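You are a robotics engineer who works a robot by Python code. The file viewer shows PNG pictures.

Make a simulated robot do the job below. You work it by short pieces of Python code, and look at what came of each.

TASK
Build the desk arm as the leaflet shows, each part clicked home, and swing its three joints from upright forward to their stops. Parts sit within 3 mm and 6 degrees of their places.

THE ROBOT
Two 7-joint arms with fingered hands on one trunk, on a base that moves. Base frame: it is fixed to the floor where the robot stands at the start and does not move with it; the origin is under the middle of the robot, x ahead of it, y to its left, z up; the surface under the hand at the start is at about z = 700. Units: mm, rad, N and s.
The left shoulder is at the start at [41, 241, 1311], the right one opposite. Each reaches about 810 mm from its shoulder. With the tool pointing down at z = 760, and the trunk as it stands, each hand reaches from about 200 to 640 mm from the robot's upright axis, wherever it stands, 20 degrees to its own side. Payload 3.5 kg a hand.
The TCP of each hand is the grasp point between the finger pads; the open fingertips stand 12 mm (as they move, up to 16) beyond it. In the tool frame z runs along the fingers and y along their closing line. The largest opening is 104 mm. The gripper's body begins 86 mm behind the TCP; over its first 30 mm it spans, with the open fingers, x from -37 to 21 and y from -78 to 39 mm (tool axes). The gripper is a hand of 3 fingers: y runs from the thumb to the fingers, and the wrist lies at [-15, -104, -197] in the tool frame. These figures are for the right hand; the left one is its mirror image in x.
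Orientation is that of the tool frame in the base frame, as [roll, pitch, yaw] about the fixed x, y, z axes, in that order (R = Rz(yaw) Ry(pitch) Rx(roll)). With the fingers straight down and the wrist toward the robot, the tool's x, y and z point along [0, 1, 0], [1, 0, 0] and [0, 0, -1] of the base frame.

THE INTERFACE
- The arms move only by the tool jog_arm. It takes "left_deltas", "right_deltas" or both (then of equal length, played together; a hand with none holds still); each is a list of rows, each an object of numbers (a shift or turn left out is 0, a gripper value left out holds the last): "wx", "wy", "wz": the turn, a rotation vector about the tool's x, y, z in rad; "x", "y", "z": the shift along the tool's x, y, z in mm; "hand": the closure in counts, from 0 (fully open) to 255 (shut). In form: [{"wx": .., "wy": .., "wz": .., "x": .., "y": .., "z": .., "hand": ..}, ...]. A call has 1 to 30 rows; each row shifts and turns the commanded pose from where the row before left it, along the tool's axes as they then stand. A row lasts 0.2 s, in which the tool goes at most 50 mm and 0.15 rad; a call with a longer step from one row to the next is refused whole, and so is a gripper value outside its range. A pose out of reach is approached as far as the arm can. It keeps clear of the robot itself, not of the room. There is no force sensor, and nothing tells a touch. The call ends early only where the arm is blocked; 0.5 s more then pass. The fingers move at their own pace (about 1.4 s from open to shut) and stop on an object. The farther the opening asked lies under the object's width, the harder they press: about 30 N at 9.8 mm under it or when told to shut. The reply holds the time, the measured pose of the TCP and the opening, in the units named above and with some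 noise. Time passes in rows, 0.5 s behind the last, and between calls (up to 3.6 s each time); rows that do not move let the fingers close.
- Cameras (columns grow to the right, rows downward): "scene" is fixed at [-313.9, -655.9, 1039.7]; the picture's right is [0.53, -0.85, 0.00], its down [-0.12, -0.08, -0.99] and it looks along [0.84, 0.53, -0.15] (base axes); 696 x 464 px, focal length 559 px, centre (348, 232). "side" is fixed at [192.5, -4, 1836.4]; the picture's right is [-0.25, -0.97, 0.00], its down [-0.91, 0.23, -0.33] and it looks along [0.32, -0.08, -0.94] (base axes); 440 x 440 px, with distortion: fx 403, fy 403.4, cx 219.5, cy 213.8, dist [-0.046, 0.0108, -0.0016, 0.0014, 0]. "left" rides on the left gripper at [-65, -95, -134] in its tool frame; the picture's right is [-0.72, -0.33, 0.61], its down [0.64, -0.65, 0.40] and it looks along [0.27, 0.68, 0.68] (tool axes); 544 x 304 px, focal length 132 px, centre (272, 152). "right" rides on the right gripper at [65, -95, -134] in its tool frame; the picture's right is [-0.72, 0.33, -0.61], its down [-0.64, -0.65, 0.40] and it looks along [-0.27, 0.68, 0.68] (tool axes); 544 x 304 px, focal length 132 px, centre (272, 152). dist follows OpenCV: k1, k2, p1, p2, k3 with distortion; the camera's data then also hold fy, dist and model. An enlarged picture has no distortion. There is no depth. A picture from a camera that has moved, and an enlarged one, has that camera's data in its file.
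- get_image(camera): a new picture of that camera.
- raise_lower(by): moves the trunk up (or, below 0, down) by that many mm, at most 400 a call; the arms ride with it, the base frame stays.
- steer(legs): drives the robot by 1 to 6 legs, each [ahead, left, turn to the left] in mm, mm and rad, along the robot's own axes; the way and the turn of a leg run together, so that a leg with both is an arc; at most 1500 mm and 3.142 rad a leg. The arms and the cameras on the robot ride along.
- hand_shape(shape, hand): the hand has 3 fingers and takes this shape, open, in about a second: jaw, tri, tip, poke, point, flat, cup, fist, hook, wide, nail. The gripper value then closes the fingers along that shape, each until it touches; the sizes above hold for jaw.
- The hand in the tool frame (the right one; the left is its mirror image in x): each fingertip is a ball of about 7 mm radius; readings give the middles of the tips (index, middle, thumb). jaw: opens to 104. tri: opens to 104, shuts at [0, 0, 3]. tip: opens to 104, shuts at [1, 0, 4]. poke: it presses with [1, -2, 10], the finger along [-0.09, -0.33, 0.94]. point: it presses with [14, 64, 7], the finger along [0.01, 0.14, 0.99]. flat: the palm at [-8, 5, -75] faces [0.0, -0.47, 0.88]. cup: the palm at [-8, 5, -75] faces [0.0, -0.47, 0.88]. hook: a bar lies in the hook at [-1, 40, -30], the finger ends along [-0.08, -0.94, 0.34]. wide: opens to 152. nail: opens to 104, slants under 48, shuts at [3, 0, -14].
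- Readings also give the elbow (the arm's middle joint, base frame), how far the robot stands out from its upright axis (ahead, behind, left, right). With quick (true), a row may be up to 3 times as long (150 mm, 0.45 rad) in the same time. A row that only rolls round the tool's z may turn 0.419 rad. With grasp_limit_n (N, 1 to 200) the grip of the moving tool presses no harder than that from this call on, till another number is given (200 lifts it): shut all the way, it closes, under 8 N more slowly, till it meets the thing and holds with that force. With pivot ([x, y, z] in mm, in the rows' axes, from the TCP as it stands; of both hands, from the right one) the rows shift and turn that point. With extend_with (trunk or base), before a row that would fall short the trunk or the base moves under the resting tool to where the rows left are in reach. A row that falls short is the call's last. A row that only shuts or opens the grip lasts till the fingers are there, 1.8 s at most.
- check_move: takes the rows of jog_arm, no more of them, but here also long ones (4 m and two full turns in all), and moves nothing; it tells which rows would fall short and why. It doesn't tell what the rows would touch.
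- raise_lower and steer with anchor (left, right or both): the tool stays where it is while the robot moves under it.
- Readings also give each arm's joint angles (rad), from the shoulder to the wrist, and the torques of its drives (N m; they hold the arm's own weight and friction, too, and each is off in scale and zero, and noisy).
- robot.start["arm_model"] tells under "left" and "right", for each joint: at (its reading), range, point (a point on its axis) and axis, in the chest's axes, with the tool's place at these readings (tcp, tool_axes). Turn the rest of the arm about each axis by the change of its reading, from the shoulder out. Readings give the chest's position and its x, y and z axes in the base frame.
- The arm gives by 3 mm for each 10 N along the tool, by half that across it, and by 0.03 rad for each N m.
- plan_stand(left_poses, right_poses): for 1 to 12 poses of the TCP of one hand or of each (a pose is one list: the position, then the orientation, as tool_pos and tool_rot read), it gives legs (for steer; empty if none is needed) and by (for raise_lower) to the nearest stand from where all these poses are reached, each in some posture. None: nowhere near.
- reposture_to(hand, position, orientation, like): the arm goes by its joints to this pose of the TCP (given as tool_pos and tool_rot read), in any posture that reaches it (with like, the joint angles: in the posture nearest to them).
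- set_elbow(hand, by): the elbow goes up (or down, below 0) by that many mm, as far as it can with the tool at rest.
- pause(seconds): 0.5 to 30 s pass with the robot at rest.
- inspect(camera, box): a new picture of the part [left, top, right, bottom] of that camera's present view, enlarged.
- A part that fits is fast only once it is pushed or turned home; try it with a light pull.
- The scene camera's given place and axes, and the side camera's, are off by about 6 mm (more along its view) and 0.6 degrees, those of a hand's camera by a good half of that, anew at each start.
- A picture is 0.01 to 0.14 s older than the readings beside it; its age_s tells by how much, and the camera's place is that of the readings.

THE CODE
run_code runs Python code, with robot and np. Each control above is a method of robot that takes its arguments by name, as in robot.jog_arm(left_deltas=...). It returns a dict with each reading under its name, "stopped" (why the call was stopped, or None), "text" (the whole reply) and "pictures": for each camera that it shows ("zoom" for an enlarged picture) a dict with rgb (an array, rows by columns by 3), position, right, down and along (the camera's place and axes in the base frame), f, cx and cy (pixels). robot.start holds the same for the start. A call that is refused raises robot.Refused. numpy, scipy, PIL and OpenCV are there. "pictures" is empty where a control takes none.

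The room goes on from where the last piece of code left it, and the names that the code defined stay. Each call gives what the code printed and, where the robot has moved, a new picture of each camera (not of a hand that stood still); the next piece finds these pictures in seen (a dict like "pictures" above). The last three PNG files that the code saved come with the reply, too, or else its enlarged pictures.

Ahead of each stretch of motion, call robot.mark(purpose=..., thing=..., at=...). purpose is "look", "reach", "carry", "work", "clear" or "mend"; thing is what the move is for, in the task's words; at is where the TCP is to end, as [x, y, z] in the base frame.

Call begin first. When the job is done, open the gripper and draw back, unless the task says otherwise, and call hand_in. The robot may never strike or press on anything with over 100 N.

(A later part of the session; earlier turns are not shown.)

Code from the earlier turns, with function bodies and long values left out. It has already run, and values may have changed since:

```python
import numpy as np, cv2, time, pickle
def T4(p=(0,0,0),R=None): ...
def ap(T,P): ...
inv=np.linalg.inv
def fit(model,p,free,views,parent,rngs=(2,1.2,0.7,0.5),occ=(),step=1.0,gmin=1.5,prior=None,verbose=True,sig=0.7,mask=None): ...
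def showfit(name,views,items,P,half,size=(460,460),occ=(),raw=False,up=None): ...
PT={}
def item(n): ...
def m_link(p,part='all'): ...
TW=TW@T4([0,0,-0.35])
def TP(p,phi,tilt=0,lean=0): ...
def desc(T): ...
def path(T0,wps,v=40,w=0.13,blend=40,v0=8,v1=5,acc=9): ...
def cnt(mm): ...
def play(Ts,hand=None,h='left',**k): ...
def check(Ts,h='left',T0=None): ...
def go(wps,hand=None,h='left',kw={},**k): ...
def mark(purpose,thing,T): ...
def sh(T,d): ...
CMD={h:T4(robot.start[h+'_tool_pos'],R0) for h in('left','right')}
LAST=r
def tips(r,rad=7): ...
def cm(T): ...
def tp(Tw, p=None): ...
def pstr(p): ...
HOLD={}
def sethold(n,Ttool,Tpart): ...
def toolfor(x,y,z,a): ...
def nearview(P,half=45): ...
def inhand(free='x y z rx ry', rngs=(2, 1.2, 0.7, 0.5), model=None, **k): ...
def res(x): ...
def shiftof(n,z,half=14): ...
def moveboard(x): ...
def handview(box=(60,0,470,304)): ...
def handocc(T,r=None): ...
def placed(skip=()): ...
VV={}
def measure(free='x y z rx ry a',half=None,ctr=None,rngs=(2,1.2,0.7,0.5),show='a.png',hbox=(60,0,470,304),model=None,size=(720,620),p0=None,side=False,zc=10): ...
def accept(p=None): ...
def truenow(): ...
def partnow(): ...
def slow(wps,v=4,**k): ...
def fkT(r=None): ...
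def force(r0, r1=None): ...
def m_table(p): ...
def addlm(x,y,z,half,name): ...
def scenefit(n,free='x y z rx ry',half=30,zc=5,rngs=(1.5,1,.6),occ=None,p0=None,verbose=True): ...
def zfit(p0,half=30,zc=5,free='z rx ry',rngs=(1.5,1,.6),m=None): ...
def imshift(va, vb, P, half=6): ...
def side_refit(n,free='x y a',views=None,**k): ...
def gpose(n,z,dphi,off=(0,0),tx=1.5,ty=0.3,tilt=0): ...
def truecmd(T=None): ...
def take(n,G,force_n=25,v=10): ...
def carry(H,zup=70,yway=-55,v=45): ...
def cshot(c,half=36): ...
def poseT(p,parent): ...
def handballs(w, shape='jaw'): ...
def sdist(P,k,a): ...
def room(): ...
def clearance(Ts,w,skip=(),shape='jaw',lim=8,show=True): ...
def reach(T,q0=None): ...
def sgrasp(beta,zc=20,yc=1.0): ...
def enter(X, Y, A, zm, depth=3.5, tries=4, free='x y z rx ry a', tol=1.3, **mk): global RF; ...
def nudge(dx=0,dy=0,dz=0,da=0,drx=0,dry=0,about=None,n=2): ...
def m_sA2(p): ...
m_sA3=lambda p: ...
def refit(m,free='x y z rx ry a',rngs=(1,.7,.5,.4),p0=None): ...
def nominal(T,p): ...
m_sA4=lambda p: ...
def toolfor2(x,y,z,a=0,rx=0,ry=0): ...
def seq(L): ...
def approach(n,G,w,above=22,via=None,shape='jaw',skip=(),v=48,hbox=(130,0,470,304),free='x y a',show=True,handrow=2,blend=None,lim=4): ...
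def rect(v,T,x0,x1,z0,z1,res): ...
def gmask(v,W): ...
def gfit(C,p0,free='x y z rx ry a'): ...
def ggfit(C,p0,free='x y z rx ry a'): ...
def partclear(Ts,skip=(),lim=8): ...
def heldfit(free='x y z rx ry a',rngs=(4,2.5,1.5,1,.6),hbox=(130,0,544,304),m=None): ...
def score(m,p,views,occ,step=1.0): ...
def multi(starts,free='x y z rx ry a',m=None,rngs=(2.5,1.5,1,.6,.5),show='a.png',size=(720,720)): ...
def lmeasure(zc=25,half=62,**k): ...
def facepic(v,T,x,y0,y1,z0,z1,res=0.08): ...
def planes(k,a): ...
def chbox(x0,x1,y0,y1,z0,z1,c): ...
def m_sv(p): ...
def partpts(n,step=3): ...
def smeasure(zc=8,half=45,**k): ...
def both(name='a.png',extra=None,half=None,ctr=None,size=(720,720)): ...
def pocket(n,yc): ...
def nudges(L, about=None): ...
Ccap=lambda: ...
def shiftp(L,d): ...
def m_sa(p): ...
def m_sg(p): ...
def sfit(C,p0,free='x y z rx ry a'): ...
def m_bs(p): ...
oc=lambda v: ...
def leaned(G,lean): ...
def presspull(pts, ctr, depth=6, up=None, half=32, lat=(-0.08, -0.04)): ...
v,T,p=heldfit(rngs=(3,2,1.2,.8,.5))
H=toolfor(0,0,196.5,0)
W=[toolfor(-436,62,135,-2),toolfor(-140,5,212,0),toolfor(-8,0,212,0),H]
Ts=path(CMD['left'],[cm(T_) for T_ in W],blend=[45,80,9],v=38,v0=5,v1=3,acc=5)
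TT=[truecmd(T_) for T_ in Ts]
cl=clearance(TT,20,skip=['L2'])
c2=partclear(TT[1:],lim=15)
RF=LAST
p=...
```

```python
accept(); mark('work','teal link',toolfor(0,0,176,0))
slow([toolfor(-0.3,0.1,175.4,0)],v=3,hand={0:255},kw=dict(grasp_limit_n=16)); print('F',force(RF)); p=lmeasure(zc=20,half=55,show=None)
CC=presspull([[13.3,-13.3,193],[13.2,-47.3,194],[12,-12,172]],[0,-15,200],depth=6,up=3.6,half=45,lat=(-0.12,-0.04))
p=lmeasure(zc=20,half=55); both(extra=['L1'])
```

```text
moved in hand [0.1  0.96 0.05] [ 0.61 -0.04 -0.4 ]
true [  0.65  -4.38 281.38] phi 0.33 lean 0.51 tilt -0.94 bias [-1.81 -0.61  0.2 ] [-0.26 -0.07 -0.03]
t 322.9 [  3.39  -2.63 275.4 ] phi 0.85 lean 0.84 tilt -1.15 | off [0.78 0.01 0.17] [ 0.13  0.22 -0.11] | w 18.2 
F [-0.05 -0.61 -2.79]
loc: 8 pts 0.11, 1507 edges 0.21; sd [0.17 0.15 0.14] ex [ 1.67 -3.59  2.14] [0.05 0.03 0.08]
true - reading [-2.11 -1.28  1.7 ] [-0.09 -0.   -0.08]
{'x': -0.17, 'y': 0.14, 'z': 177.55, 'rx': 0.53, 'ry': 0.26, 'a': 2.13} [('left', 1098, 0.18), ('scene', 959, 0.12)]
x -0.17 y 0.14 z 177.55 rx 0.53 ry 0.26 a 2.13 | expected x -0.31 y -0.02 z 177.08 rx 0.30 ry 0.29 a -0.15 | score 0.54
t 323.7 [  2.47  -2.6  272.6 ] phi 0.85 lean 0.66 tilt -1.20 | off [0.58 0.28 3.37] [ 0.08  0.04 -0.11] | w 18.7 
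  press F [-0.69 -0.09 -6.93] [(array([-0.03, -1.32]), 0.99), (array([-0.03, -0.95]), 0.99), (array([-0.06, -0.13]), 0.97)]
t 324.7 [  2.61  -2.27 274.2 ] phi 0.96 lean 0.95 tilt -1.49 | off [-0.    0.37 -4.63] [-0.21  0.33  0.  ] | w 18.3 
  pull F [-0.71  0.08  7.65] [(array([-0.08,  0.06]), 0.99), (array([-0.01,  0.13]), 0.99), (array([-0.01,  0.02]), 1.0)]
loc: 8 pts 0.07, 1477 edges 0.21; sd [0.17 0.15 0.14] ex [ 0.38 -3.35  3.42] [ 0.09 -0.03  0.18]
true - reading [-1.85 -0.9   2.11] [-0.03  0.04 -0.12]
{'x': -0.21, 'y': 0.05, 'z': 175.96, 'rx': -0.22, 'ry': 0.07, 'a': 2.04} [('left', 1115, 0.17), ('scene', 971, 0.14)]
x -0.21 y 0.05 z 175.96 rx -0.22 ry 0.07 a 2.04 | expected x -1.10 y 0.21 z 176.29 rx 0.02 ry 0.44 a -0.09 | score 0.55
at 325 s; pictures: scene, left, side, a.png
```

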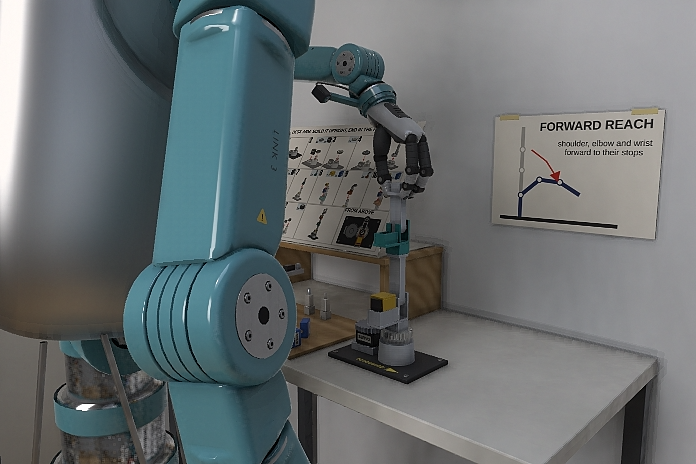

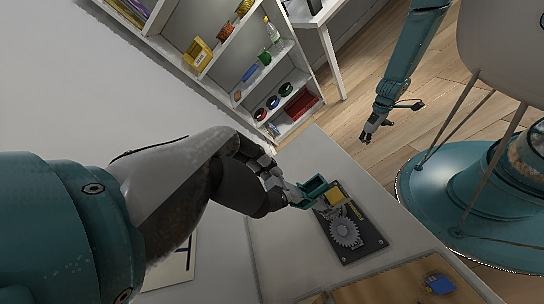

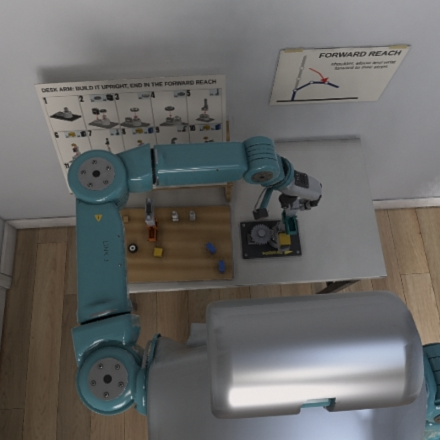

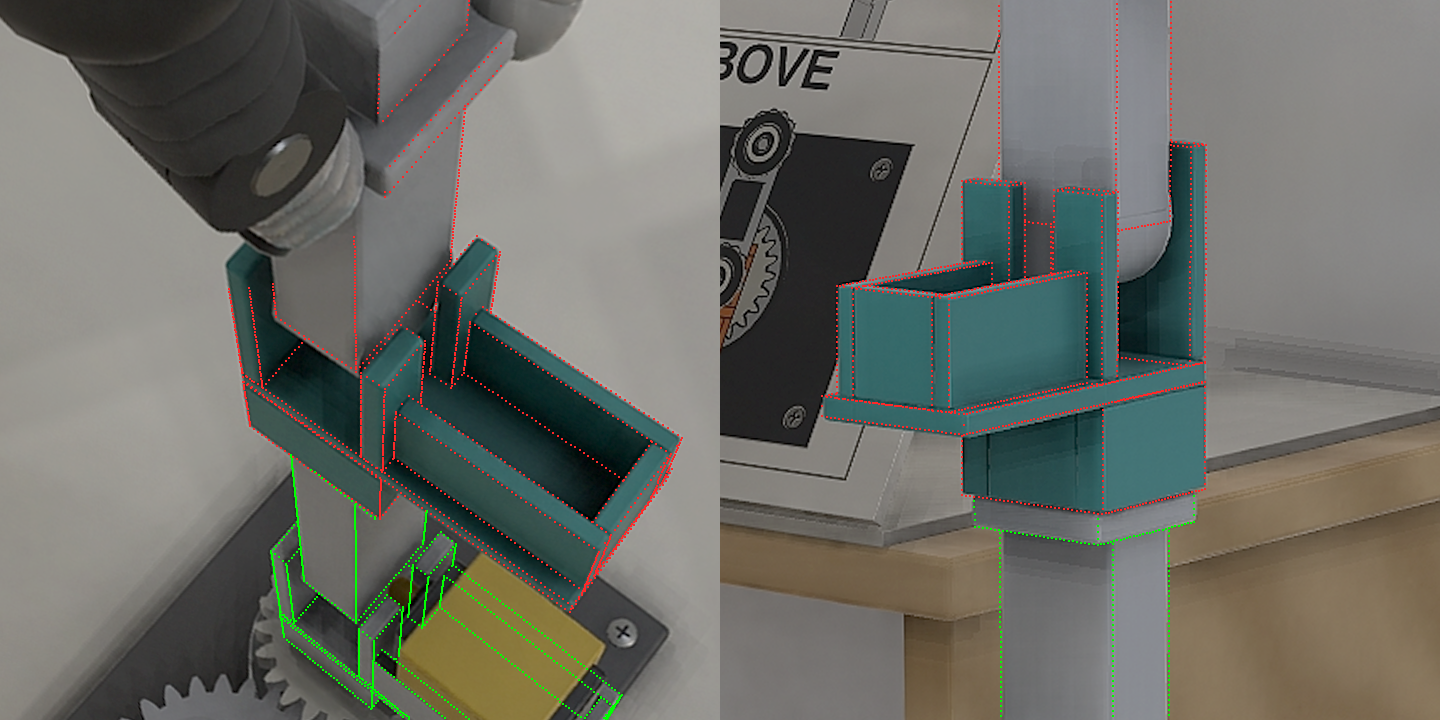

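```python
PT['L2'][1].update(x=-0.15,y=0.05,z=176.0,a=2.0,rx=0,ry=0,placed=True)
PT['b2'][1].update(l0=-0.8,l1=7.7,z0=3.9,z1=26.2)
PT['b1']=[m_sv,dict(PT['b2'][1],**{k:PT['b1'][1][k] for k in('x','y','a')})]
mark('clear','teal link',sh(truecmd(),[0,0,25]))
play([sh(CMD['left'],[0,0,-2.6]),sh(CMD['left'],[0,0,-2.6]),sh(CMD['left'],[0,0,-1])],hand={0:cnt(38)},grasp_limit_n=30)
c=truecmd(); G=gpose('b2',30,0,off=(0,-2.3),tx=2.3,ty=0.6,tilt=6); print(desc(G),reach(cm(G))); clearance(G,30,skip=['b2'],lim=15); mark('reach','blue servo',G)
Tp=item('L2')[1]@T4([0,-29.8,20])@inv(item('b2')[1])@G; clearance([sh(Tp,[0,0,z]) for z in range(0,60,4)],10,skip=['b2'],lim=15); clearance([sh(Tp,[0,0,z]) for z in range(0,60,4)],26,skip=['b2'],lim=15)
via=[sh(c,[0,0,42]),TP([-130,-60,270],0,3),sh(G,[0,-4,75])]
vv=approach('b2',G,30,above=20,via=via,skip=['L2'],handrow=6,blend=[20,70,40],free='x y a',show=False,hbox=(130,0,544,304),lim=8)
Cs=cshot([0,-10,230],70)
q=fit(m_link,PT['L2'][1],'x y z rx ry a',[Cs],TW,rngs=(1,.6,.4),prior=dict(x=.3,y=.3))
showfit('a.png',[vv],[item('b2'),(tips(LAST),vv.true)],ap(item('b2')[1],[0,0,25]),40,(700,700))
showfit('b.png',[Cs],[item('L2'),item('L1')],ap(TW,[0,-10,230]),70,(700,700))
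```

```text
t 325.8 [  0.16  -2.22 277.9 ] phi 0.79 lean 0.89 tilt -1.43 | off [-2.45  0.42  0.07] [-0.15  0.27 -0.17] | w 36.2 
[-166.79  -82.57   29.76] phi 0.59 lean -0.00 tilt 6.00 (0.54, array([ 1.  ,  0.78, -1.72,  1.98,  0.76, -0.57, -0.1 ]))
clear {}
clear {'L2': (2.1, [-6, 12, 4], 0)}
clear {'L2': (5.3, [11, 20, 4], 0)}
clear {}
t 329.0 [-167.02  -84.15   49.  ] phi 0.95 lean 0.26 tilt 5.84 | off [-2.06 -0.1  -0.45] [-0.42  0.19  0.33] | w 28.4 
loc: 2 pts 0.68, 708 edges 0.31; sd [0.16 0.13 0.11] ex [ 1.12 -3.66  1.36] [0.1  0.06 0.05]
true - reading [-1.44 -1.18  1.5 ] [-0.1   0.04 -0.12]
true [-168.46  -85.33   50.5 ] phi 0.83 lean 0.31 tilt 5.74 bias [-3.5  -1.28  1.06] [-0.52  0.23  0.22]
b2 {'x': -167.49, 'y': -77.57, 'a': 2.02} [('left', 419, 0.12)]
{'x': 2.77, 'y': -3.39, 'z': 176.34, 'rx': -0.58, 'ry': -0.44, 'a': 2.12} [('scene', 1311, 0.14)]
at 329 s; pictures: scene, left, side, a.png, b.png
```

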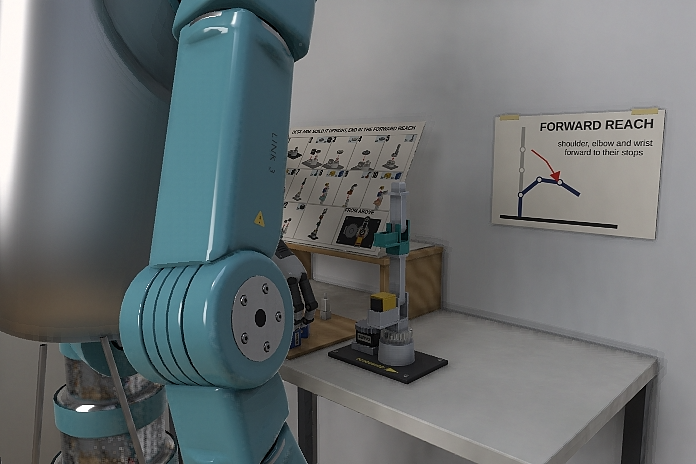

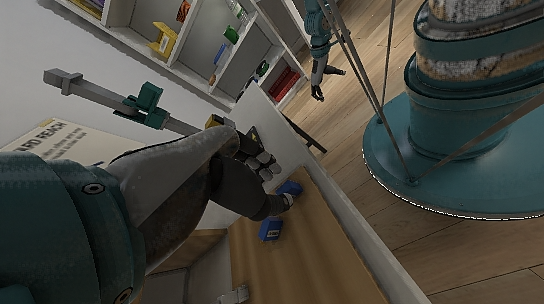

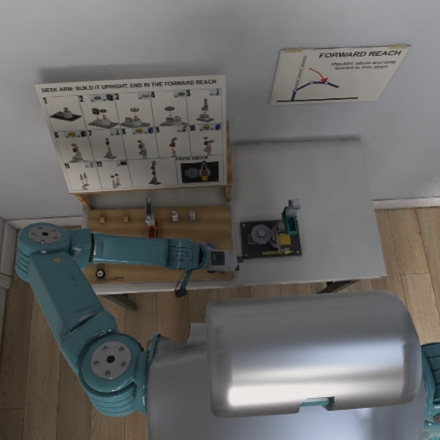

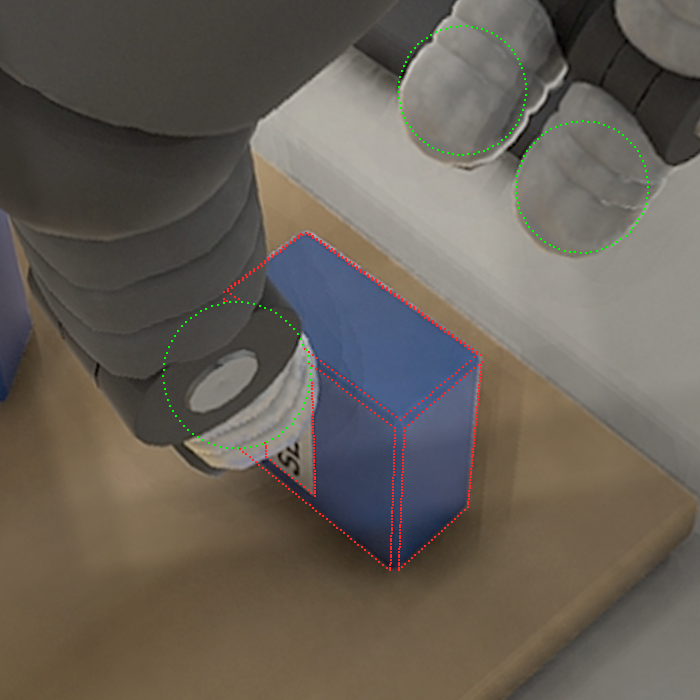

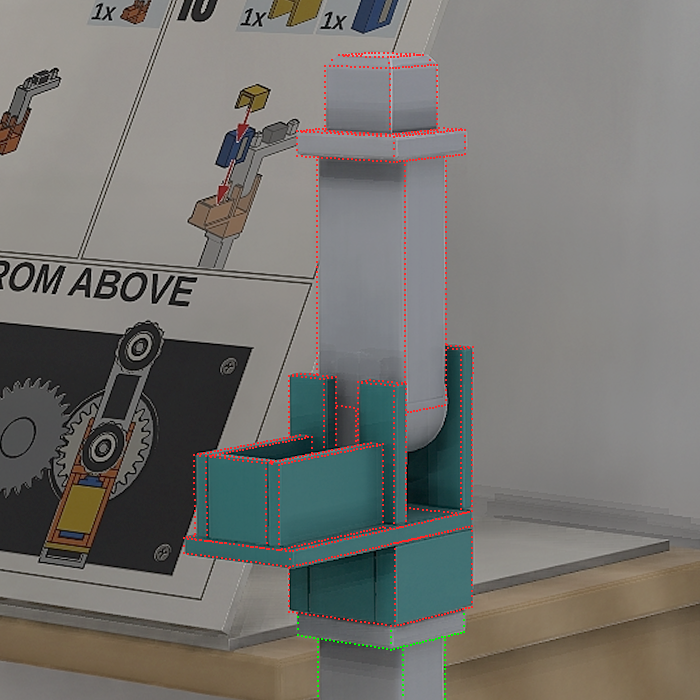

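```python
G=gpose('b2',30,0,off=(0,-2.0),tx=2.3,ty=0.8,tilt=6)
r=take('b2',G,force_n=12)
mark('carry','blue servo',item('L2')[1]@T4([0,-29.8,20])@inv(HOLD['T']))
go([sh(CMD['left'],[0,0,18])],v=12,v0=4,v1=7,acc=4)
v,T,p=heldfit(rngs=(2.5,1.5,1,.6,.4)); print(ap(inv(poseT(p,TW))@T,np.array(LAST['left_fingertips'])))
showfit('a.png',[v],[(m_sv(p),poseT(p,TW)),(tips(LAST),T)],ap(poseT(p,TW),[0,0,20]),36,(700,700))
```

```text
t 330.2 [-163.47  -81.95   27.7 ] phi 1.95 lean -0.09 tilt 6.02 | off [-0.43 -1.4  -1.  ] [-0.5   0.14  0.14] | w 28.4 
t 331.9 [-163.33  -82.13   28.1 ] phi 1.95 lean -0.09 tilt 6.02 | off [-0.29 -1.58 -0.6 ] [-0.5   0.14  0.14] | w 8.1 
[[-7.2, 10.3, 3.9], [10.9, 10.2, 3.3], [0.1, -13.6, 2.5]]
in tool [ 1.15 -0.8  30.04]
t 332.9 [-164.04  -82.16   46.6 ] phi 1.95 lean -0.09 tilt 6.02 | off [-1.   -1.61 -0.1 ] [-0.5   0.14  0.14] | w 8.7 
loc: 4 pts 0.55, 905 edges 0.25; sd [0.14 0.13 0.08] ex [ 0.69 -5.27  2.82] [0.11 0.03 0.1 ]
true - reading [-1.44 -1.94  1.2 ] [ 0.06 -0.01 -0.01]
{'x': -166.71, 'y': -78.28, 'z': 17.56, 'rx': 0.29, 'ry': 1.02, 'a': 1.52} [('left', 155, 0.06)]
 expected x -166.37 y -79.80 z 18.05 rx 0.08 ry -0.10 a 1.94
[[ 10.98 -12.38  25.89]
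 [ 10.7    5.57  28.3 ]
 [-13.01  -5.43  27.55]]
at 333 s; pictures: scene, left, side, a.png
```

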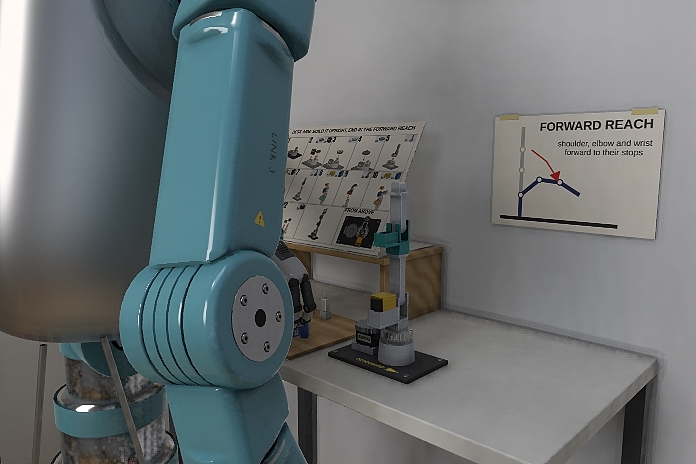

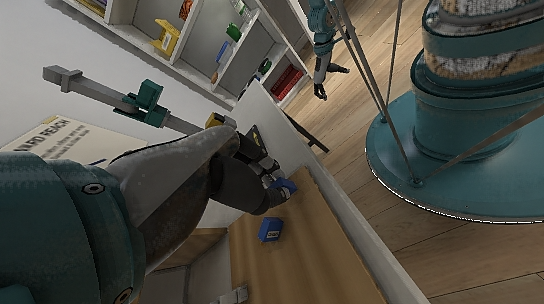

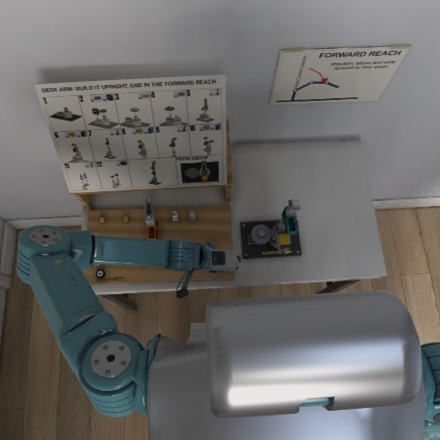

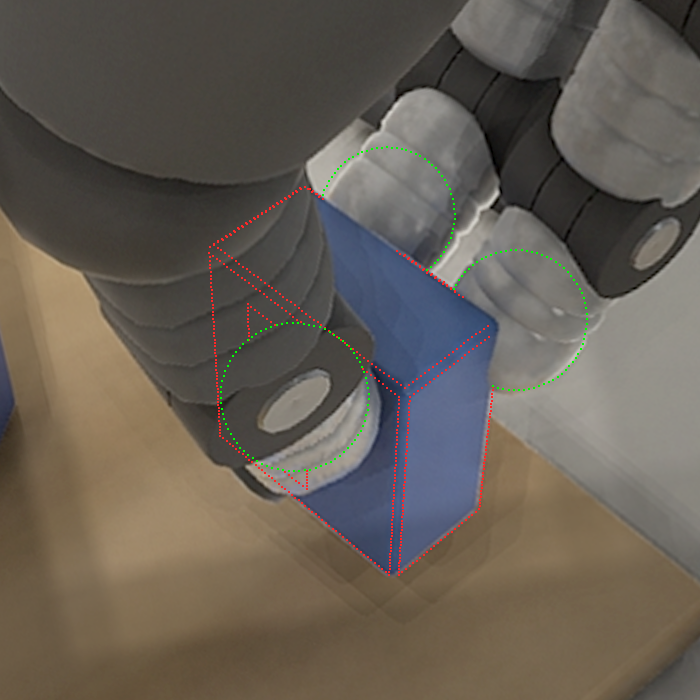

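```python
accept()
def tin(F,x,y,z,rx=0,ry=0,a=0): return poseT(dict(x=x,y=y,z=z,a=a,rx=rx,ry=ry),F)@inv(HOLD['T'])
def rel(F,p=None): q=tp(TW@inv(F)@poseT(p or VV['p'],TW)); print('  rel',pstr(q)); return q
F2=item('L2')[1]; H=tin(F2,0,-30.5,43); q=VV['p']
W=[toolfor(q['x']+15,q['y'],150,q['a']),tin(F2,-60,-55,62),tin(F2,-4,-36,58),H]
Ts=path(CMD['left'],[cm(T_) for T_ in W],blend=[60,40,9],v=42,v0=7,v1=3,acc=7); print(len(Ts))
TT=[truecmd(T_) for T_ in Ts]; cl=clearance(TT,10,skip=['b2'],lim=12); c2=partclear(TT[1:],lim=12)
assert all(x[0]>2.5 for x in list(cl.values())+list(c2.values())) and check(Ts)
play(Ts)
p=smeasure(zc=5,half=38); rel(F2); c,a=pocket('L2',-29.3); both(extra=['L2'])
```

```text
moved in hand [-0.29  1.53 -0.49] [ 0.24  1.11 -0.42]
true [-165.48  -84.1    47.8 ] phi 1.94 lean -0.10 tilt 6.08 bias [-2.44 -3.55  1.1 ] [-0.44  0.13  0.14]
14
clear {'L2': (9.3, [12, 20, -8], 12)}
part clear {'L2': (3.4, 12)}
t 336.2 [  3.04 -33.02 246.7 ] phi 2.40 lean -1.17 tilt 6.02 | off [-1.05 -0.48 -1.49] [-0.17  0.08  0.13] | w 8.6 
loc: 8 pts 0.58, 1737 edges 0.27; sd [0.11 0.08 0.16] ex [ 0.69 -4.78  3.19] [ 0.05 -0.14  0.09]
true - reading [-0.37 -1.48  1.34] [ 0.05 -0.02  0.01]
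{'x': 1.13, 'y': -28.93, 'z': 218.96, 'rx': 0.94, 'ry': 0.11, 'a': 3.07} [('left', 115, 0.11), ('scene', 241, 0.15)]
x 1.13 y -28.93 z 218.96 rx 0.94 ry 0.11 a 3.07 | expected x 1.97 y -28.67 z 217.78 rx 0.32 ry -0.07 a 2.00 | score 0.63
  rel x 0.27 y -29.00 z 42.96 rx 0.94 ry 0.08 a 1.07
pocket [  0.95 -29.09 212.47] a 1.97
at 336 s; pictures: scene, left, side, a.png
```

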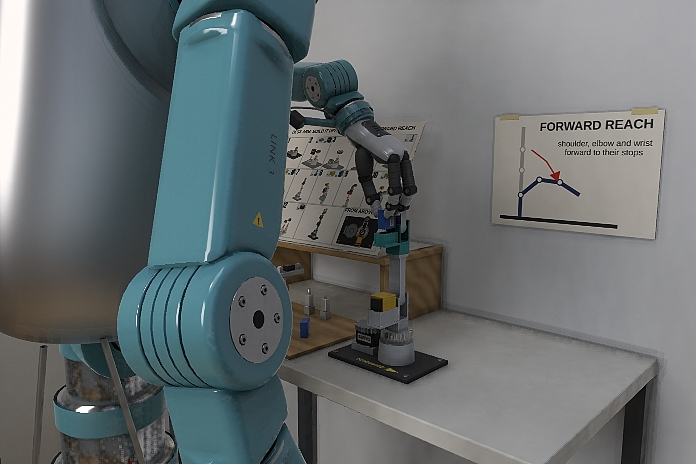

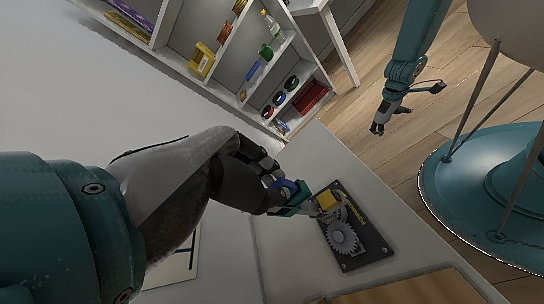

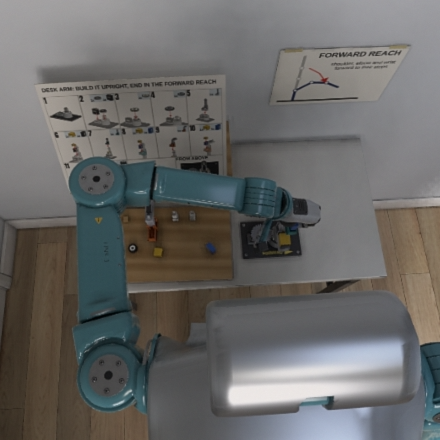

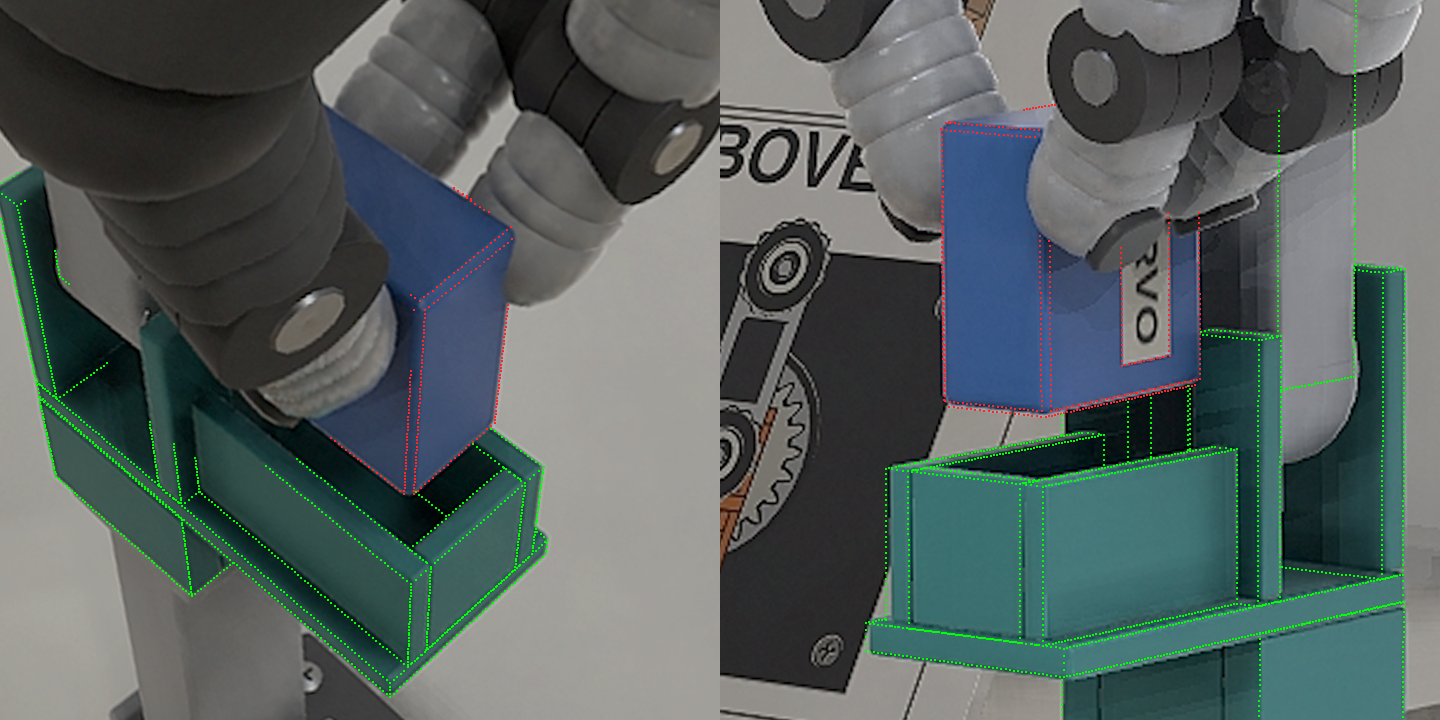

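```python
accept(); RF=LAST
slow([tin(F2,1.3,-29.2,39,0,-6),tin(F2,1.3,-29.2,36.2,0,-6)],v=3,blend=1); print('F',force(RF))
p=smeasure(zc=5,half=38); q=rel(F2); both(extra=['L2'])
```

```text
moved in hand [-0.85 -0.22  1.18] [0.63 0.16 1.07]
true [  2.67 -34.5  248.04] phi 2.41 lean -1.20 tilt 6.06 bias [-1.42 -1.96 -0.15] [-0.12  0.06  0.14]
t 337.2 [  2.36 -33.76 241.3 ] phi 1.24 lean -7.16 tilt 5.25 | off [ 0.44 -1.4  -0.19] [-0.06  0.17  0.03] | w 7.2 
F [-0.02 -0.11 -0.19]
loc: 8 pts 0.79, 1563 edges 0.30; sd [0.11 0.1  0.15] ex [ 2.47 -5.45  3.52] [-0.01 -0.08  0.17]
true - reading [-1.96 -0.62  1.33] [ 0.02 -0.09  0.  ]
{'x': 1.54, 'y': -29.3, 'z': 213.61, 'rx': 0.29, 'ry': -4.97, 'a': 6.61} [('left', 101, 0.17), ('scene', 249, 0.11)]
x 1.54 y -29.30 z 213.61 rx 0.29 ry -4.97 a 6.61 | expected x 2.07 y -29.11 z 213.50 rx 0.28 ry -5.98 a 1.89 | score 0.61
  rel x 0.66 y -29.39 z 37.61 rx 0.12 ry -4.98 a 4.61
at 337 s; pictures: scene, left, side, a.png
```

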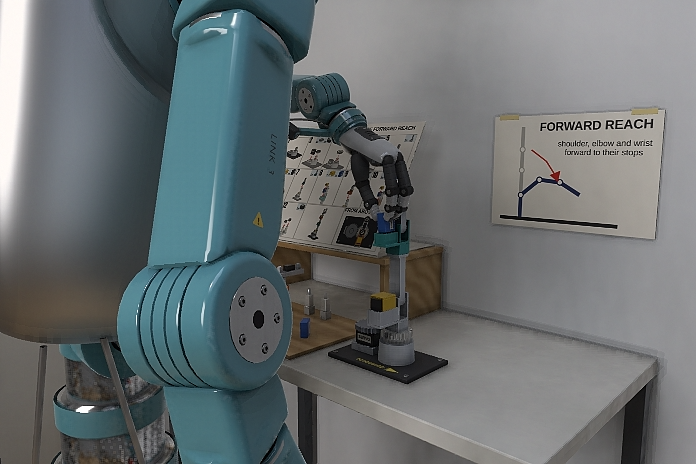

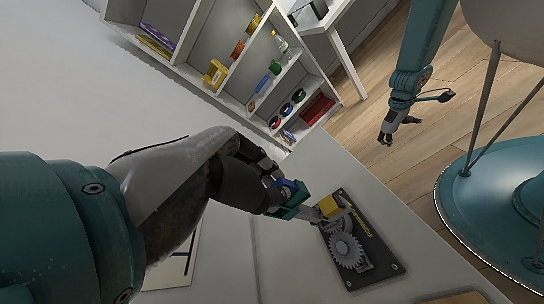

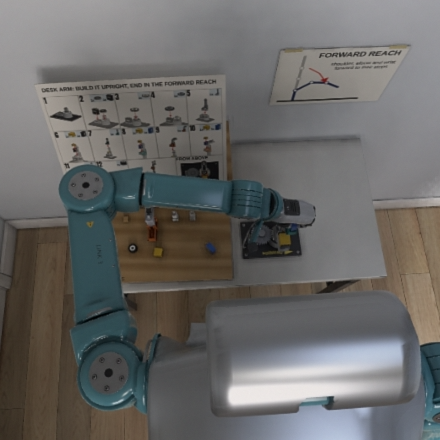

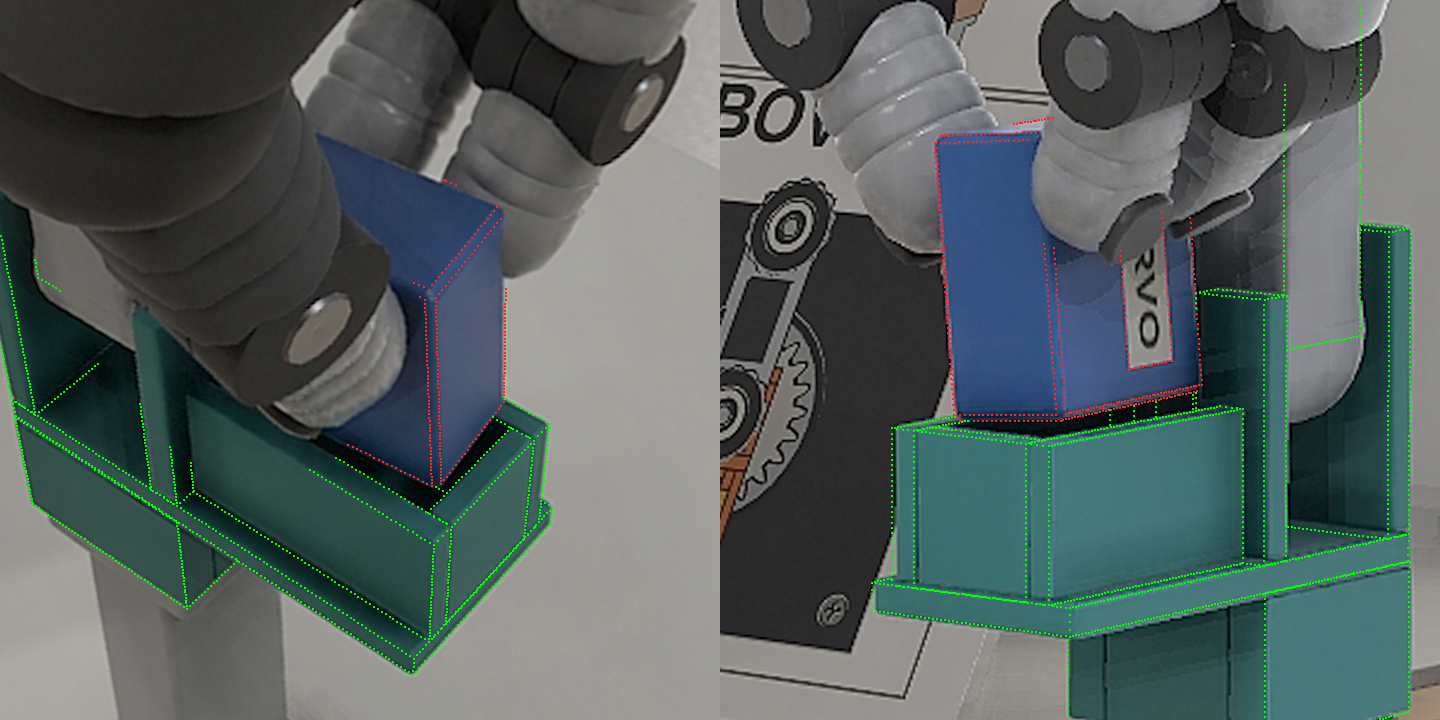

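```python
print(LAST['left_fingertips']); accept()
Ts=[cm(tin(F2,1.2,-29.2,37.4,0,-5.5,2.0)),cm(tin(F2,1.2,-29.2,36.9,0,-6,0)),cm(tin(F2,1.2,-29.2,36.0,0,-6,0))]
r=play(Ts,grasp_limit_n=7); print('F',force(RF),r['left_fingertips'])
p=smeasure(zc=5,half=38); q=rel(F2); both(extra=['L2'])
```

```text
[[-5.7, 9.9, 4.5], [10.9, 10.2, 3.3], [-1.9, -13.9, 2.7]]
moved in hand [-0.52 -0.17  0.17] [0.09 1.   4.72]
true [  0.4  -34.38 242.63] phi 1.24 lean -7.25 tilt 5.27 bias [-1.52 -2.02  1.14] [-0.04  0.08  0.03]
t 338.3 [  1.06 -32.79 239.1 ] phi -3.36 lean -8.24 tilt 5.49 | off [-0.48 -0.58 -0.71] [-0.2   0.09  0.05] | w 8.6 
F [ 2.5   1.14 -1.48] [[-5.5, 10.7, 3.9], [10.9, 10.2, 3.3], [-0.6, -14.8, 2.8]]
loc: 9 pts 0.50, 1523 edges 0.30; sd [0.1  0.08 0.13] ex [ 0.69 -5.09  2.66] [ 0.04 -0.09  0.05]
true - reading [-1.7  -1.36  1.35] [0.06 0.03 0.1 ]
{'x': 1.33, 'y': -29.15, 'z': 211.06, 'rx': 0.08, 'ry': -6.09, 'a': 0.94} [('left', 105, 0.09), ('scene', 196, 0.1)]
x 1.33 y -29.15 z 211.06 rx 0.08 ry -6.09 a 0.94 | expected x 1.38 y -29.05 z 211.48 rx 0.13 ry -5.95 a 2.12 | score 0.66
  rel x 0.46 y -29.23 z 35.06 rx -0.14 ry -6.09 a -1.06
at 338 s; pictures: scene, left, side, a.png
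```

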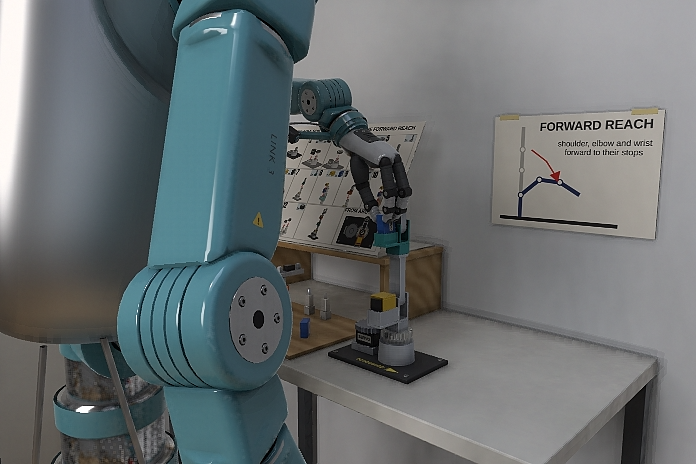

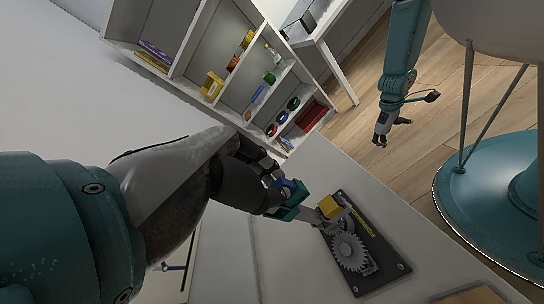

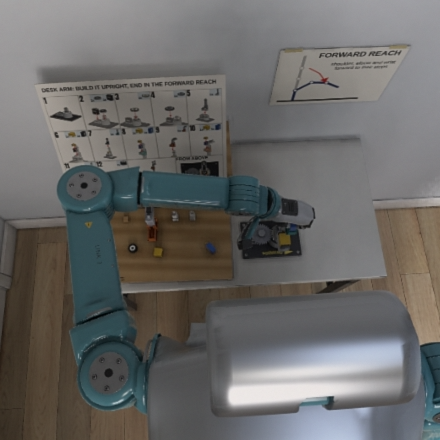

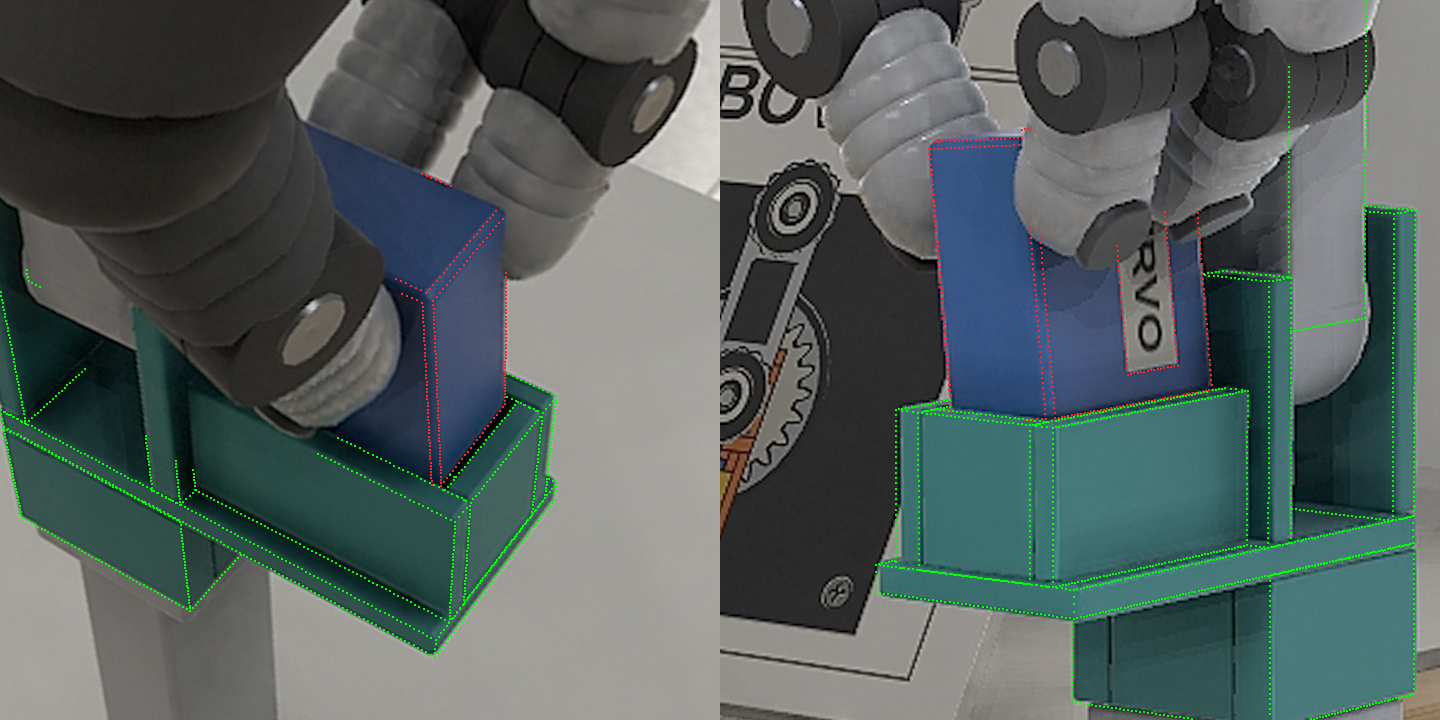

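```python
accept(); RF=LAST
seq([tin(F2,-0.2,-29.3,34.6,0,-4.5,-0.5),tin(F2,-0.4,-29.5,33,0,-2.5,0),tin(F2,-0.3,-29.8,31,0,-1,0),tin(F2,-0.2,-29.9,28.5,0,0,0),tin(F2,-0.2,-29.9,26,0,0,0)]); print('F',force(RF))
p=smeasure(zc=15,half=38); q=rel(F2); both(extra=['L2'])
```

```text
moved in hand [-0.1  -0.09 -0.41] [-0.06 -0.14 -1.17]
true [ -0.64 -34.15 240.45] phi -3.28 lean -8.20 tilt 5.55 bias [-2.18 -1.94  0.64] [-0.13  0.13  0.15]
t 339.7 [  2.83 -32.45 230.1 ] phi -2.30 lean -2.14 tilt 5.10 | off [-1.3   0.39 -0.7 ] [-0.17  0.11  0.02] | w 9.4 
F [-3.18 -1.4   1.57]
loc: 8 pts 0.43, 1591 edges 0.28; sd [0.11 0.08 0.13] ex [ 0.22 -4.17  2.16] [ 0.16 -0.1   0.13]
true - reading [-0.37 -2.07  1.28] [0.03 0.06 0.09]
{'x': 1.33, 'y': -28.5, 'z': 202.02, 'rx': 1.89, 'ry': 0.22, 'a': 1.9} [('left', 82, 0.14), ('scene', 100, 0.08)]
x 1.33 y -28.50 z 202.02 rx 1.89 ry 0.22 a 1.90 | expected x 1.19 y -29.58 z 201.94 rx -0.01 ry 0.05 a 1.97 | score 0.64
  rel x 0.48 y -28.59 z 26.02 rx 1.89 ry 0.16 a -0.10
at 340 s; pictures: scene, left, side, a.png
```

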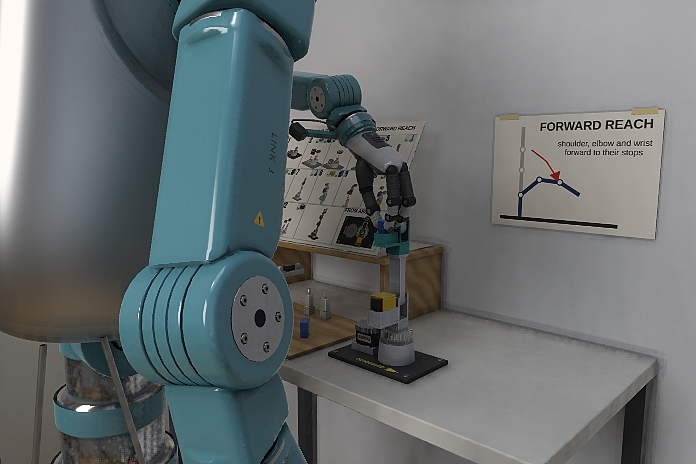

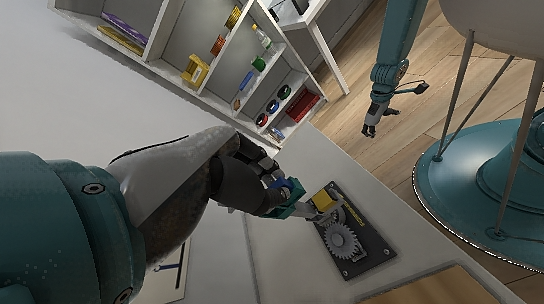

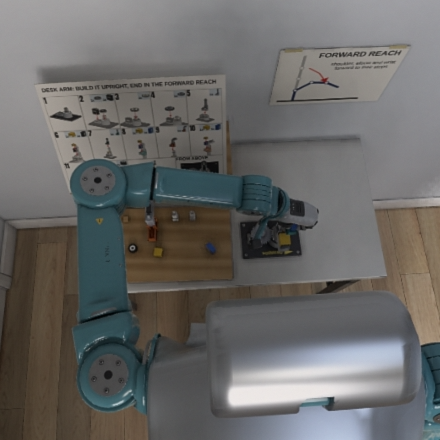

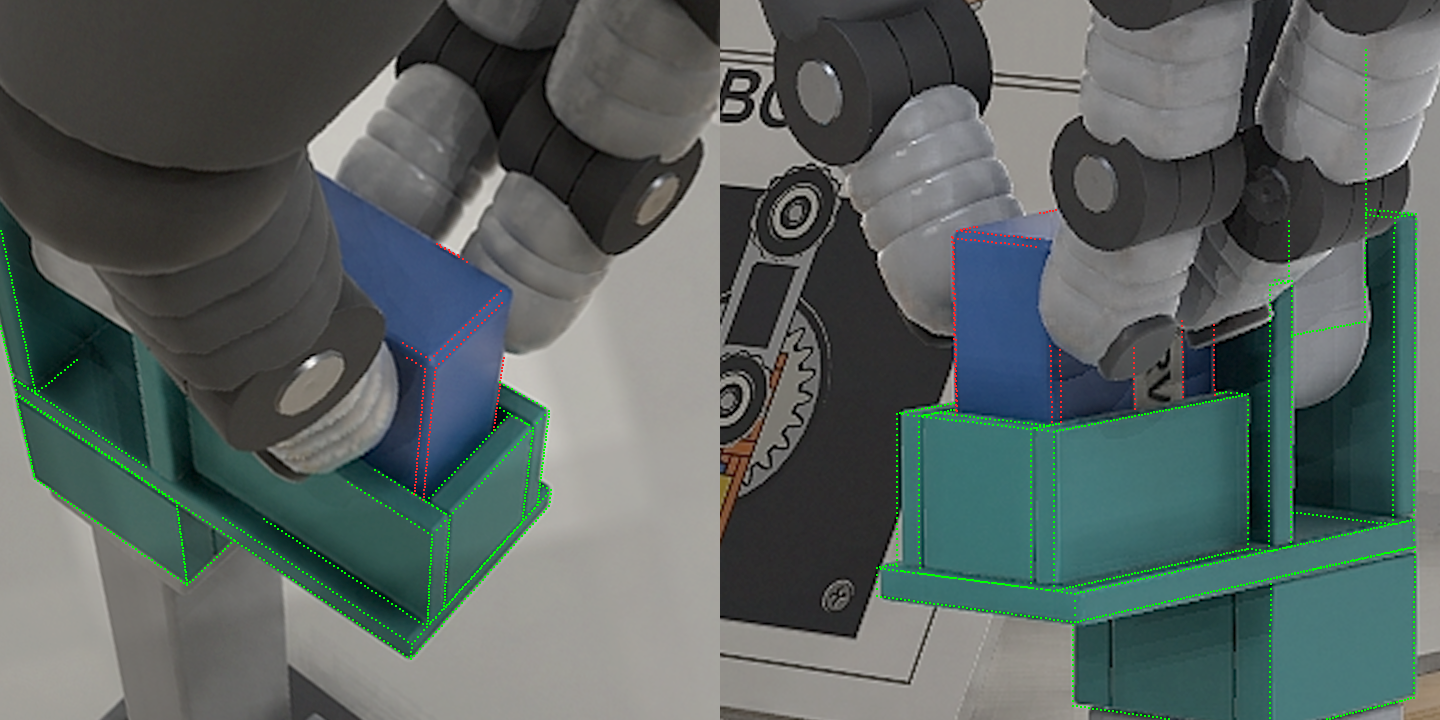

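```python
accept(); RF=LAST; mark('work','blue servo',tin(F2,0,-29.8,20))
slow([tin(F2,-0.2,-29.8,24),tin(F2,-0.2,-29.8,19.3)],v=2.5,blend=1,hand={1:255},kw=dict(grasp_limit_n=14)); print('F',force(RF))
p=smeasure(zc=20,half=38); q=rel(F2); both(extra=['L2'])
```

```text
moved in hand [0.18 1.08 0.08] [ 1.9   0.12 -0.07]
true [  2.46 -34.52 231.38] phi -2.21 lean -2.09 tilt 5.13 bias [-1.66 -1.68  0.58] [-0.14  0.17  0.12]
t 340.6 [  3.24 -34.1  223.8 ] phi -2.04 lean -2.61 tilt 3.33 | off [-0.14 -1.   -0.46] [-0.07 -0.06  0.13] | w 8.0 
F [ 1.57  0.45 -2.35]
loc: 8 pts 0.44, 1536 edges 0.27; sd [0.11 0.09 0.14] ex [ 1.45 -5.05  3.74] [ 0.05 -0.13  0.09]
true - reading [-1.02 -0.5   2.12] [ 0.08  0.07 -0.05]
{'x': 1.07, 'y': -30.07, 'z': 196.61, 'rx': -1.73, 'ry': -0.3, 'a': 2.65} [('left', 62, 0.11), ('scene', 62, 0.1)]
x 1.07 y -30.07 z 196.61 rx -1.73 ry -0.30 a 2.65 | expected x 1.28 y -29.48 z 196.38 rx 0.15 ry -0.16 a 1.96 | score 0.57
  rel x 0.17 y -30.15 z 20.61 rx -1.74 ry -0.24 a 0.65
at 341 s; pictures: scene, left, side, a.png
```

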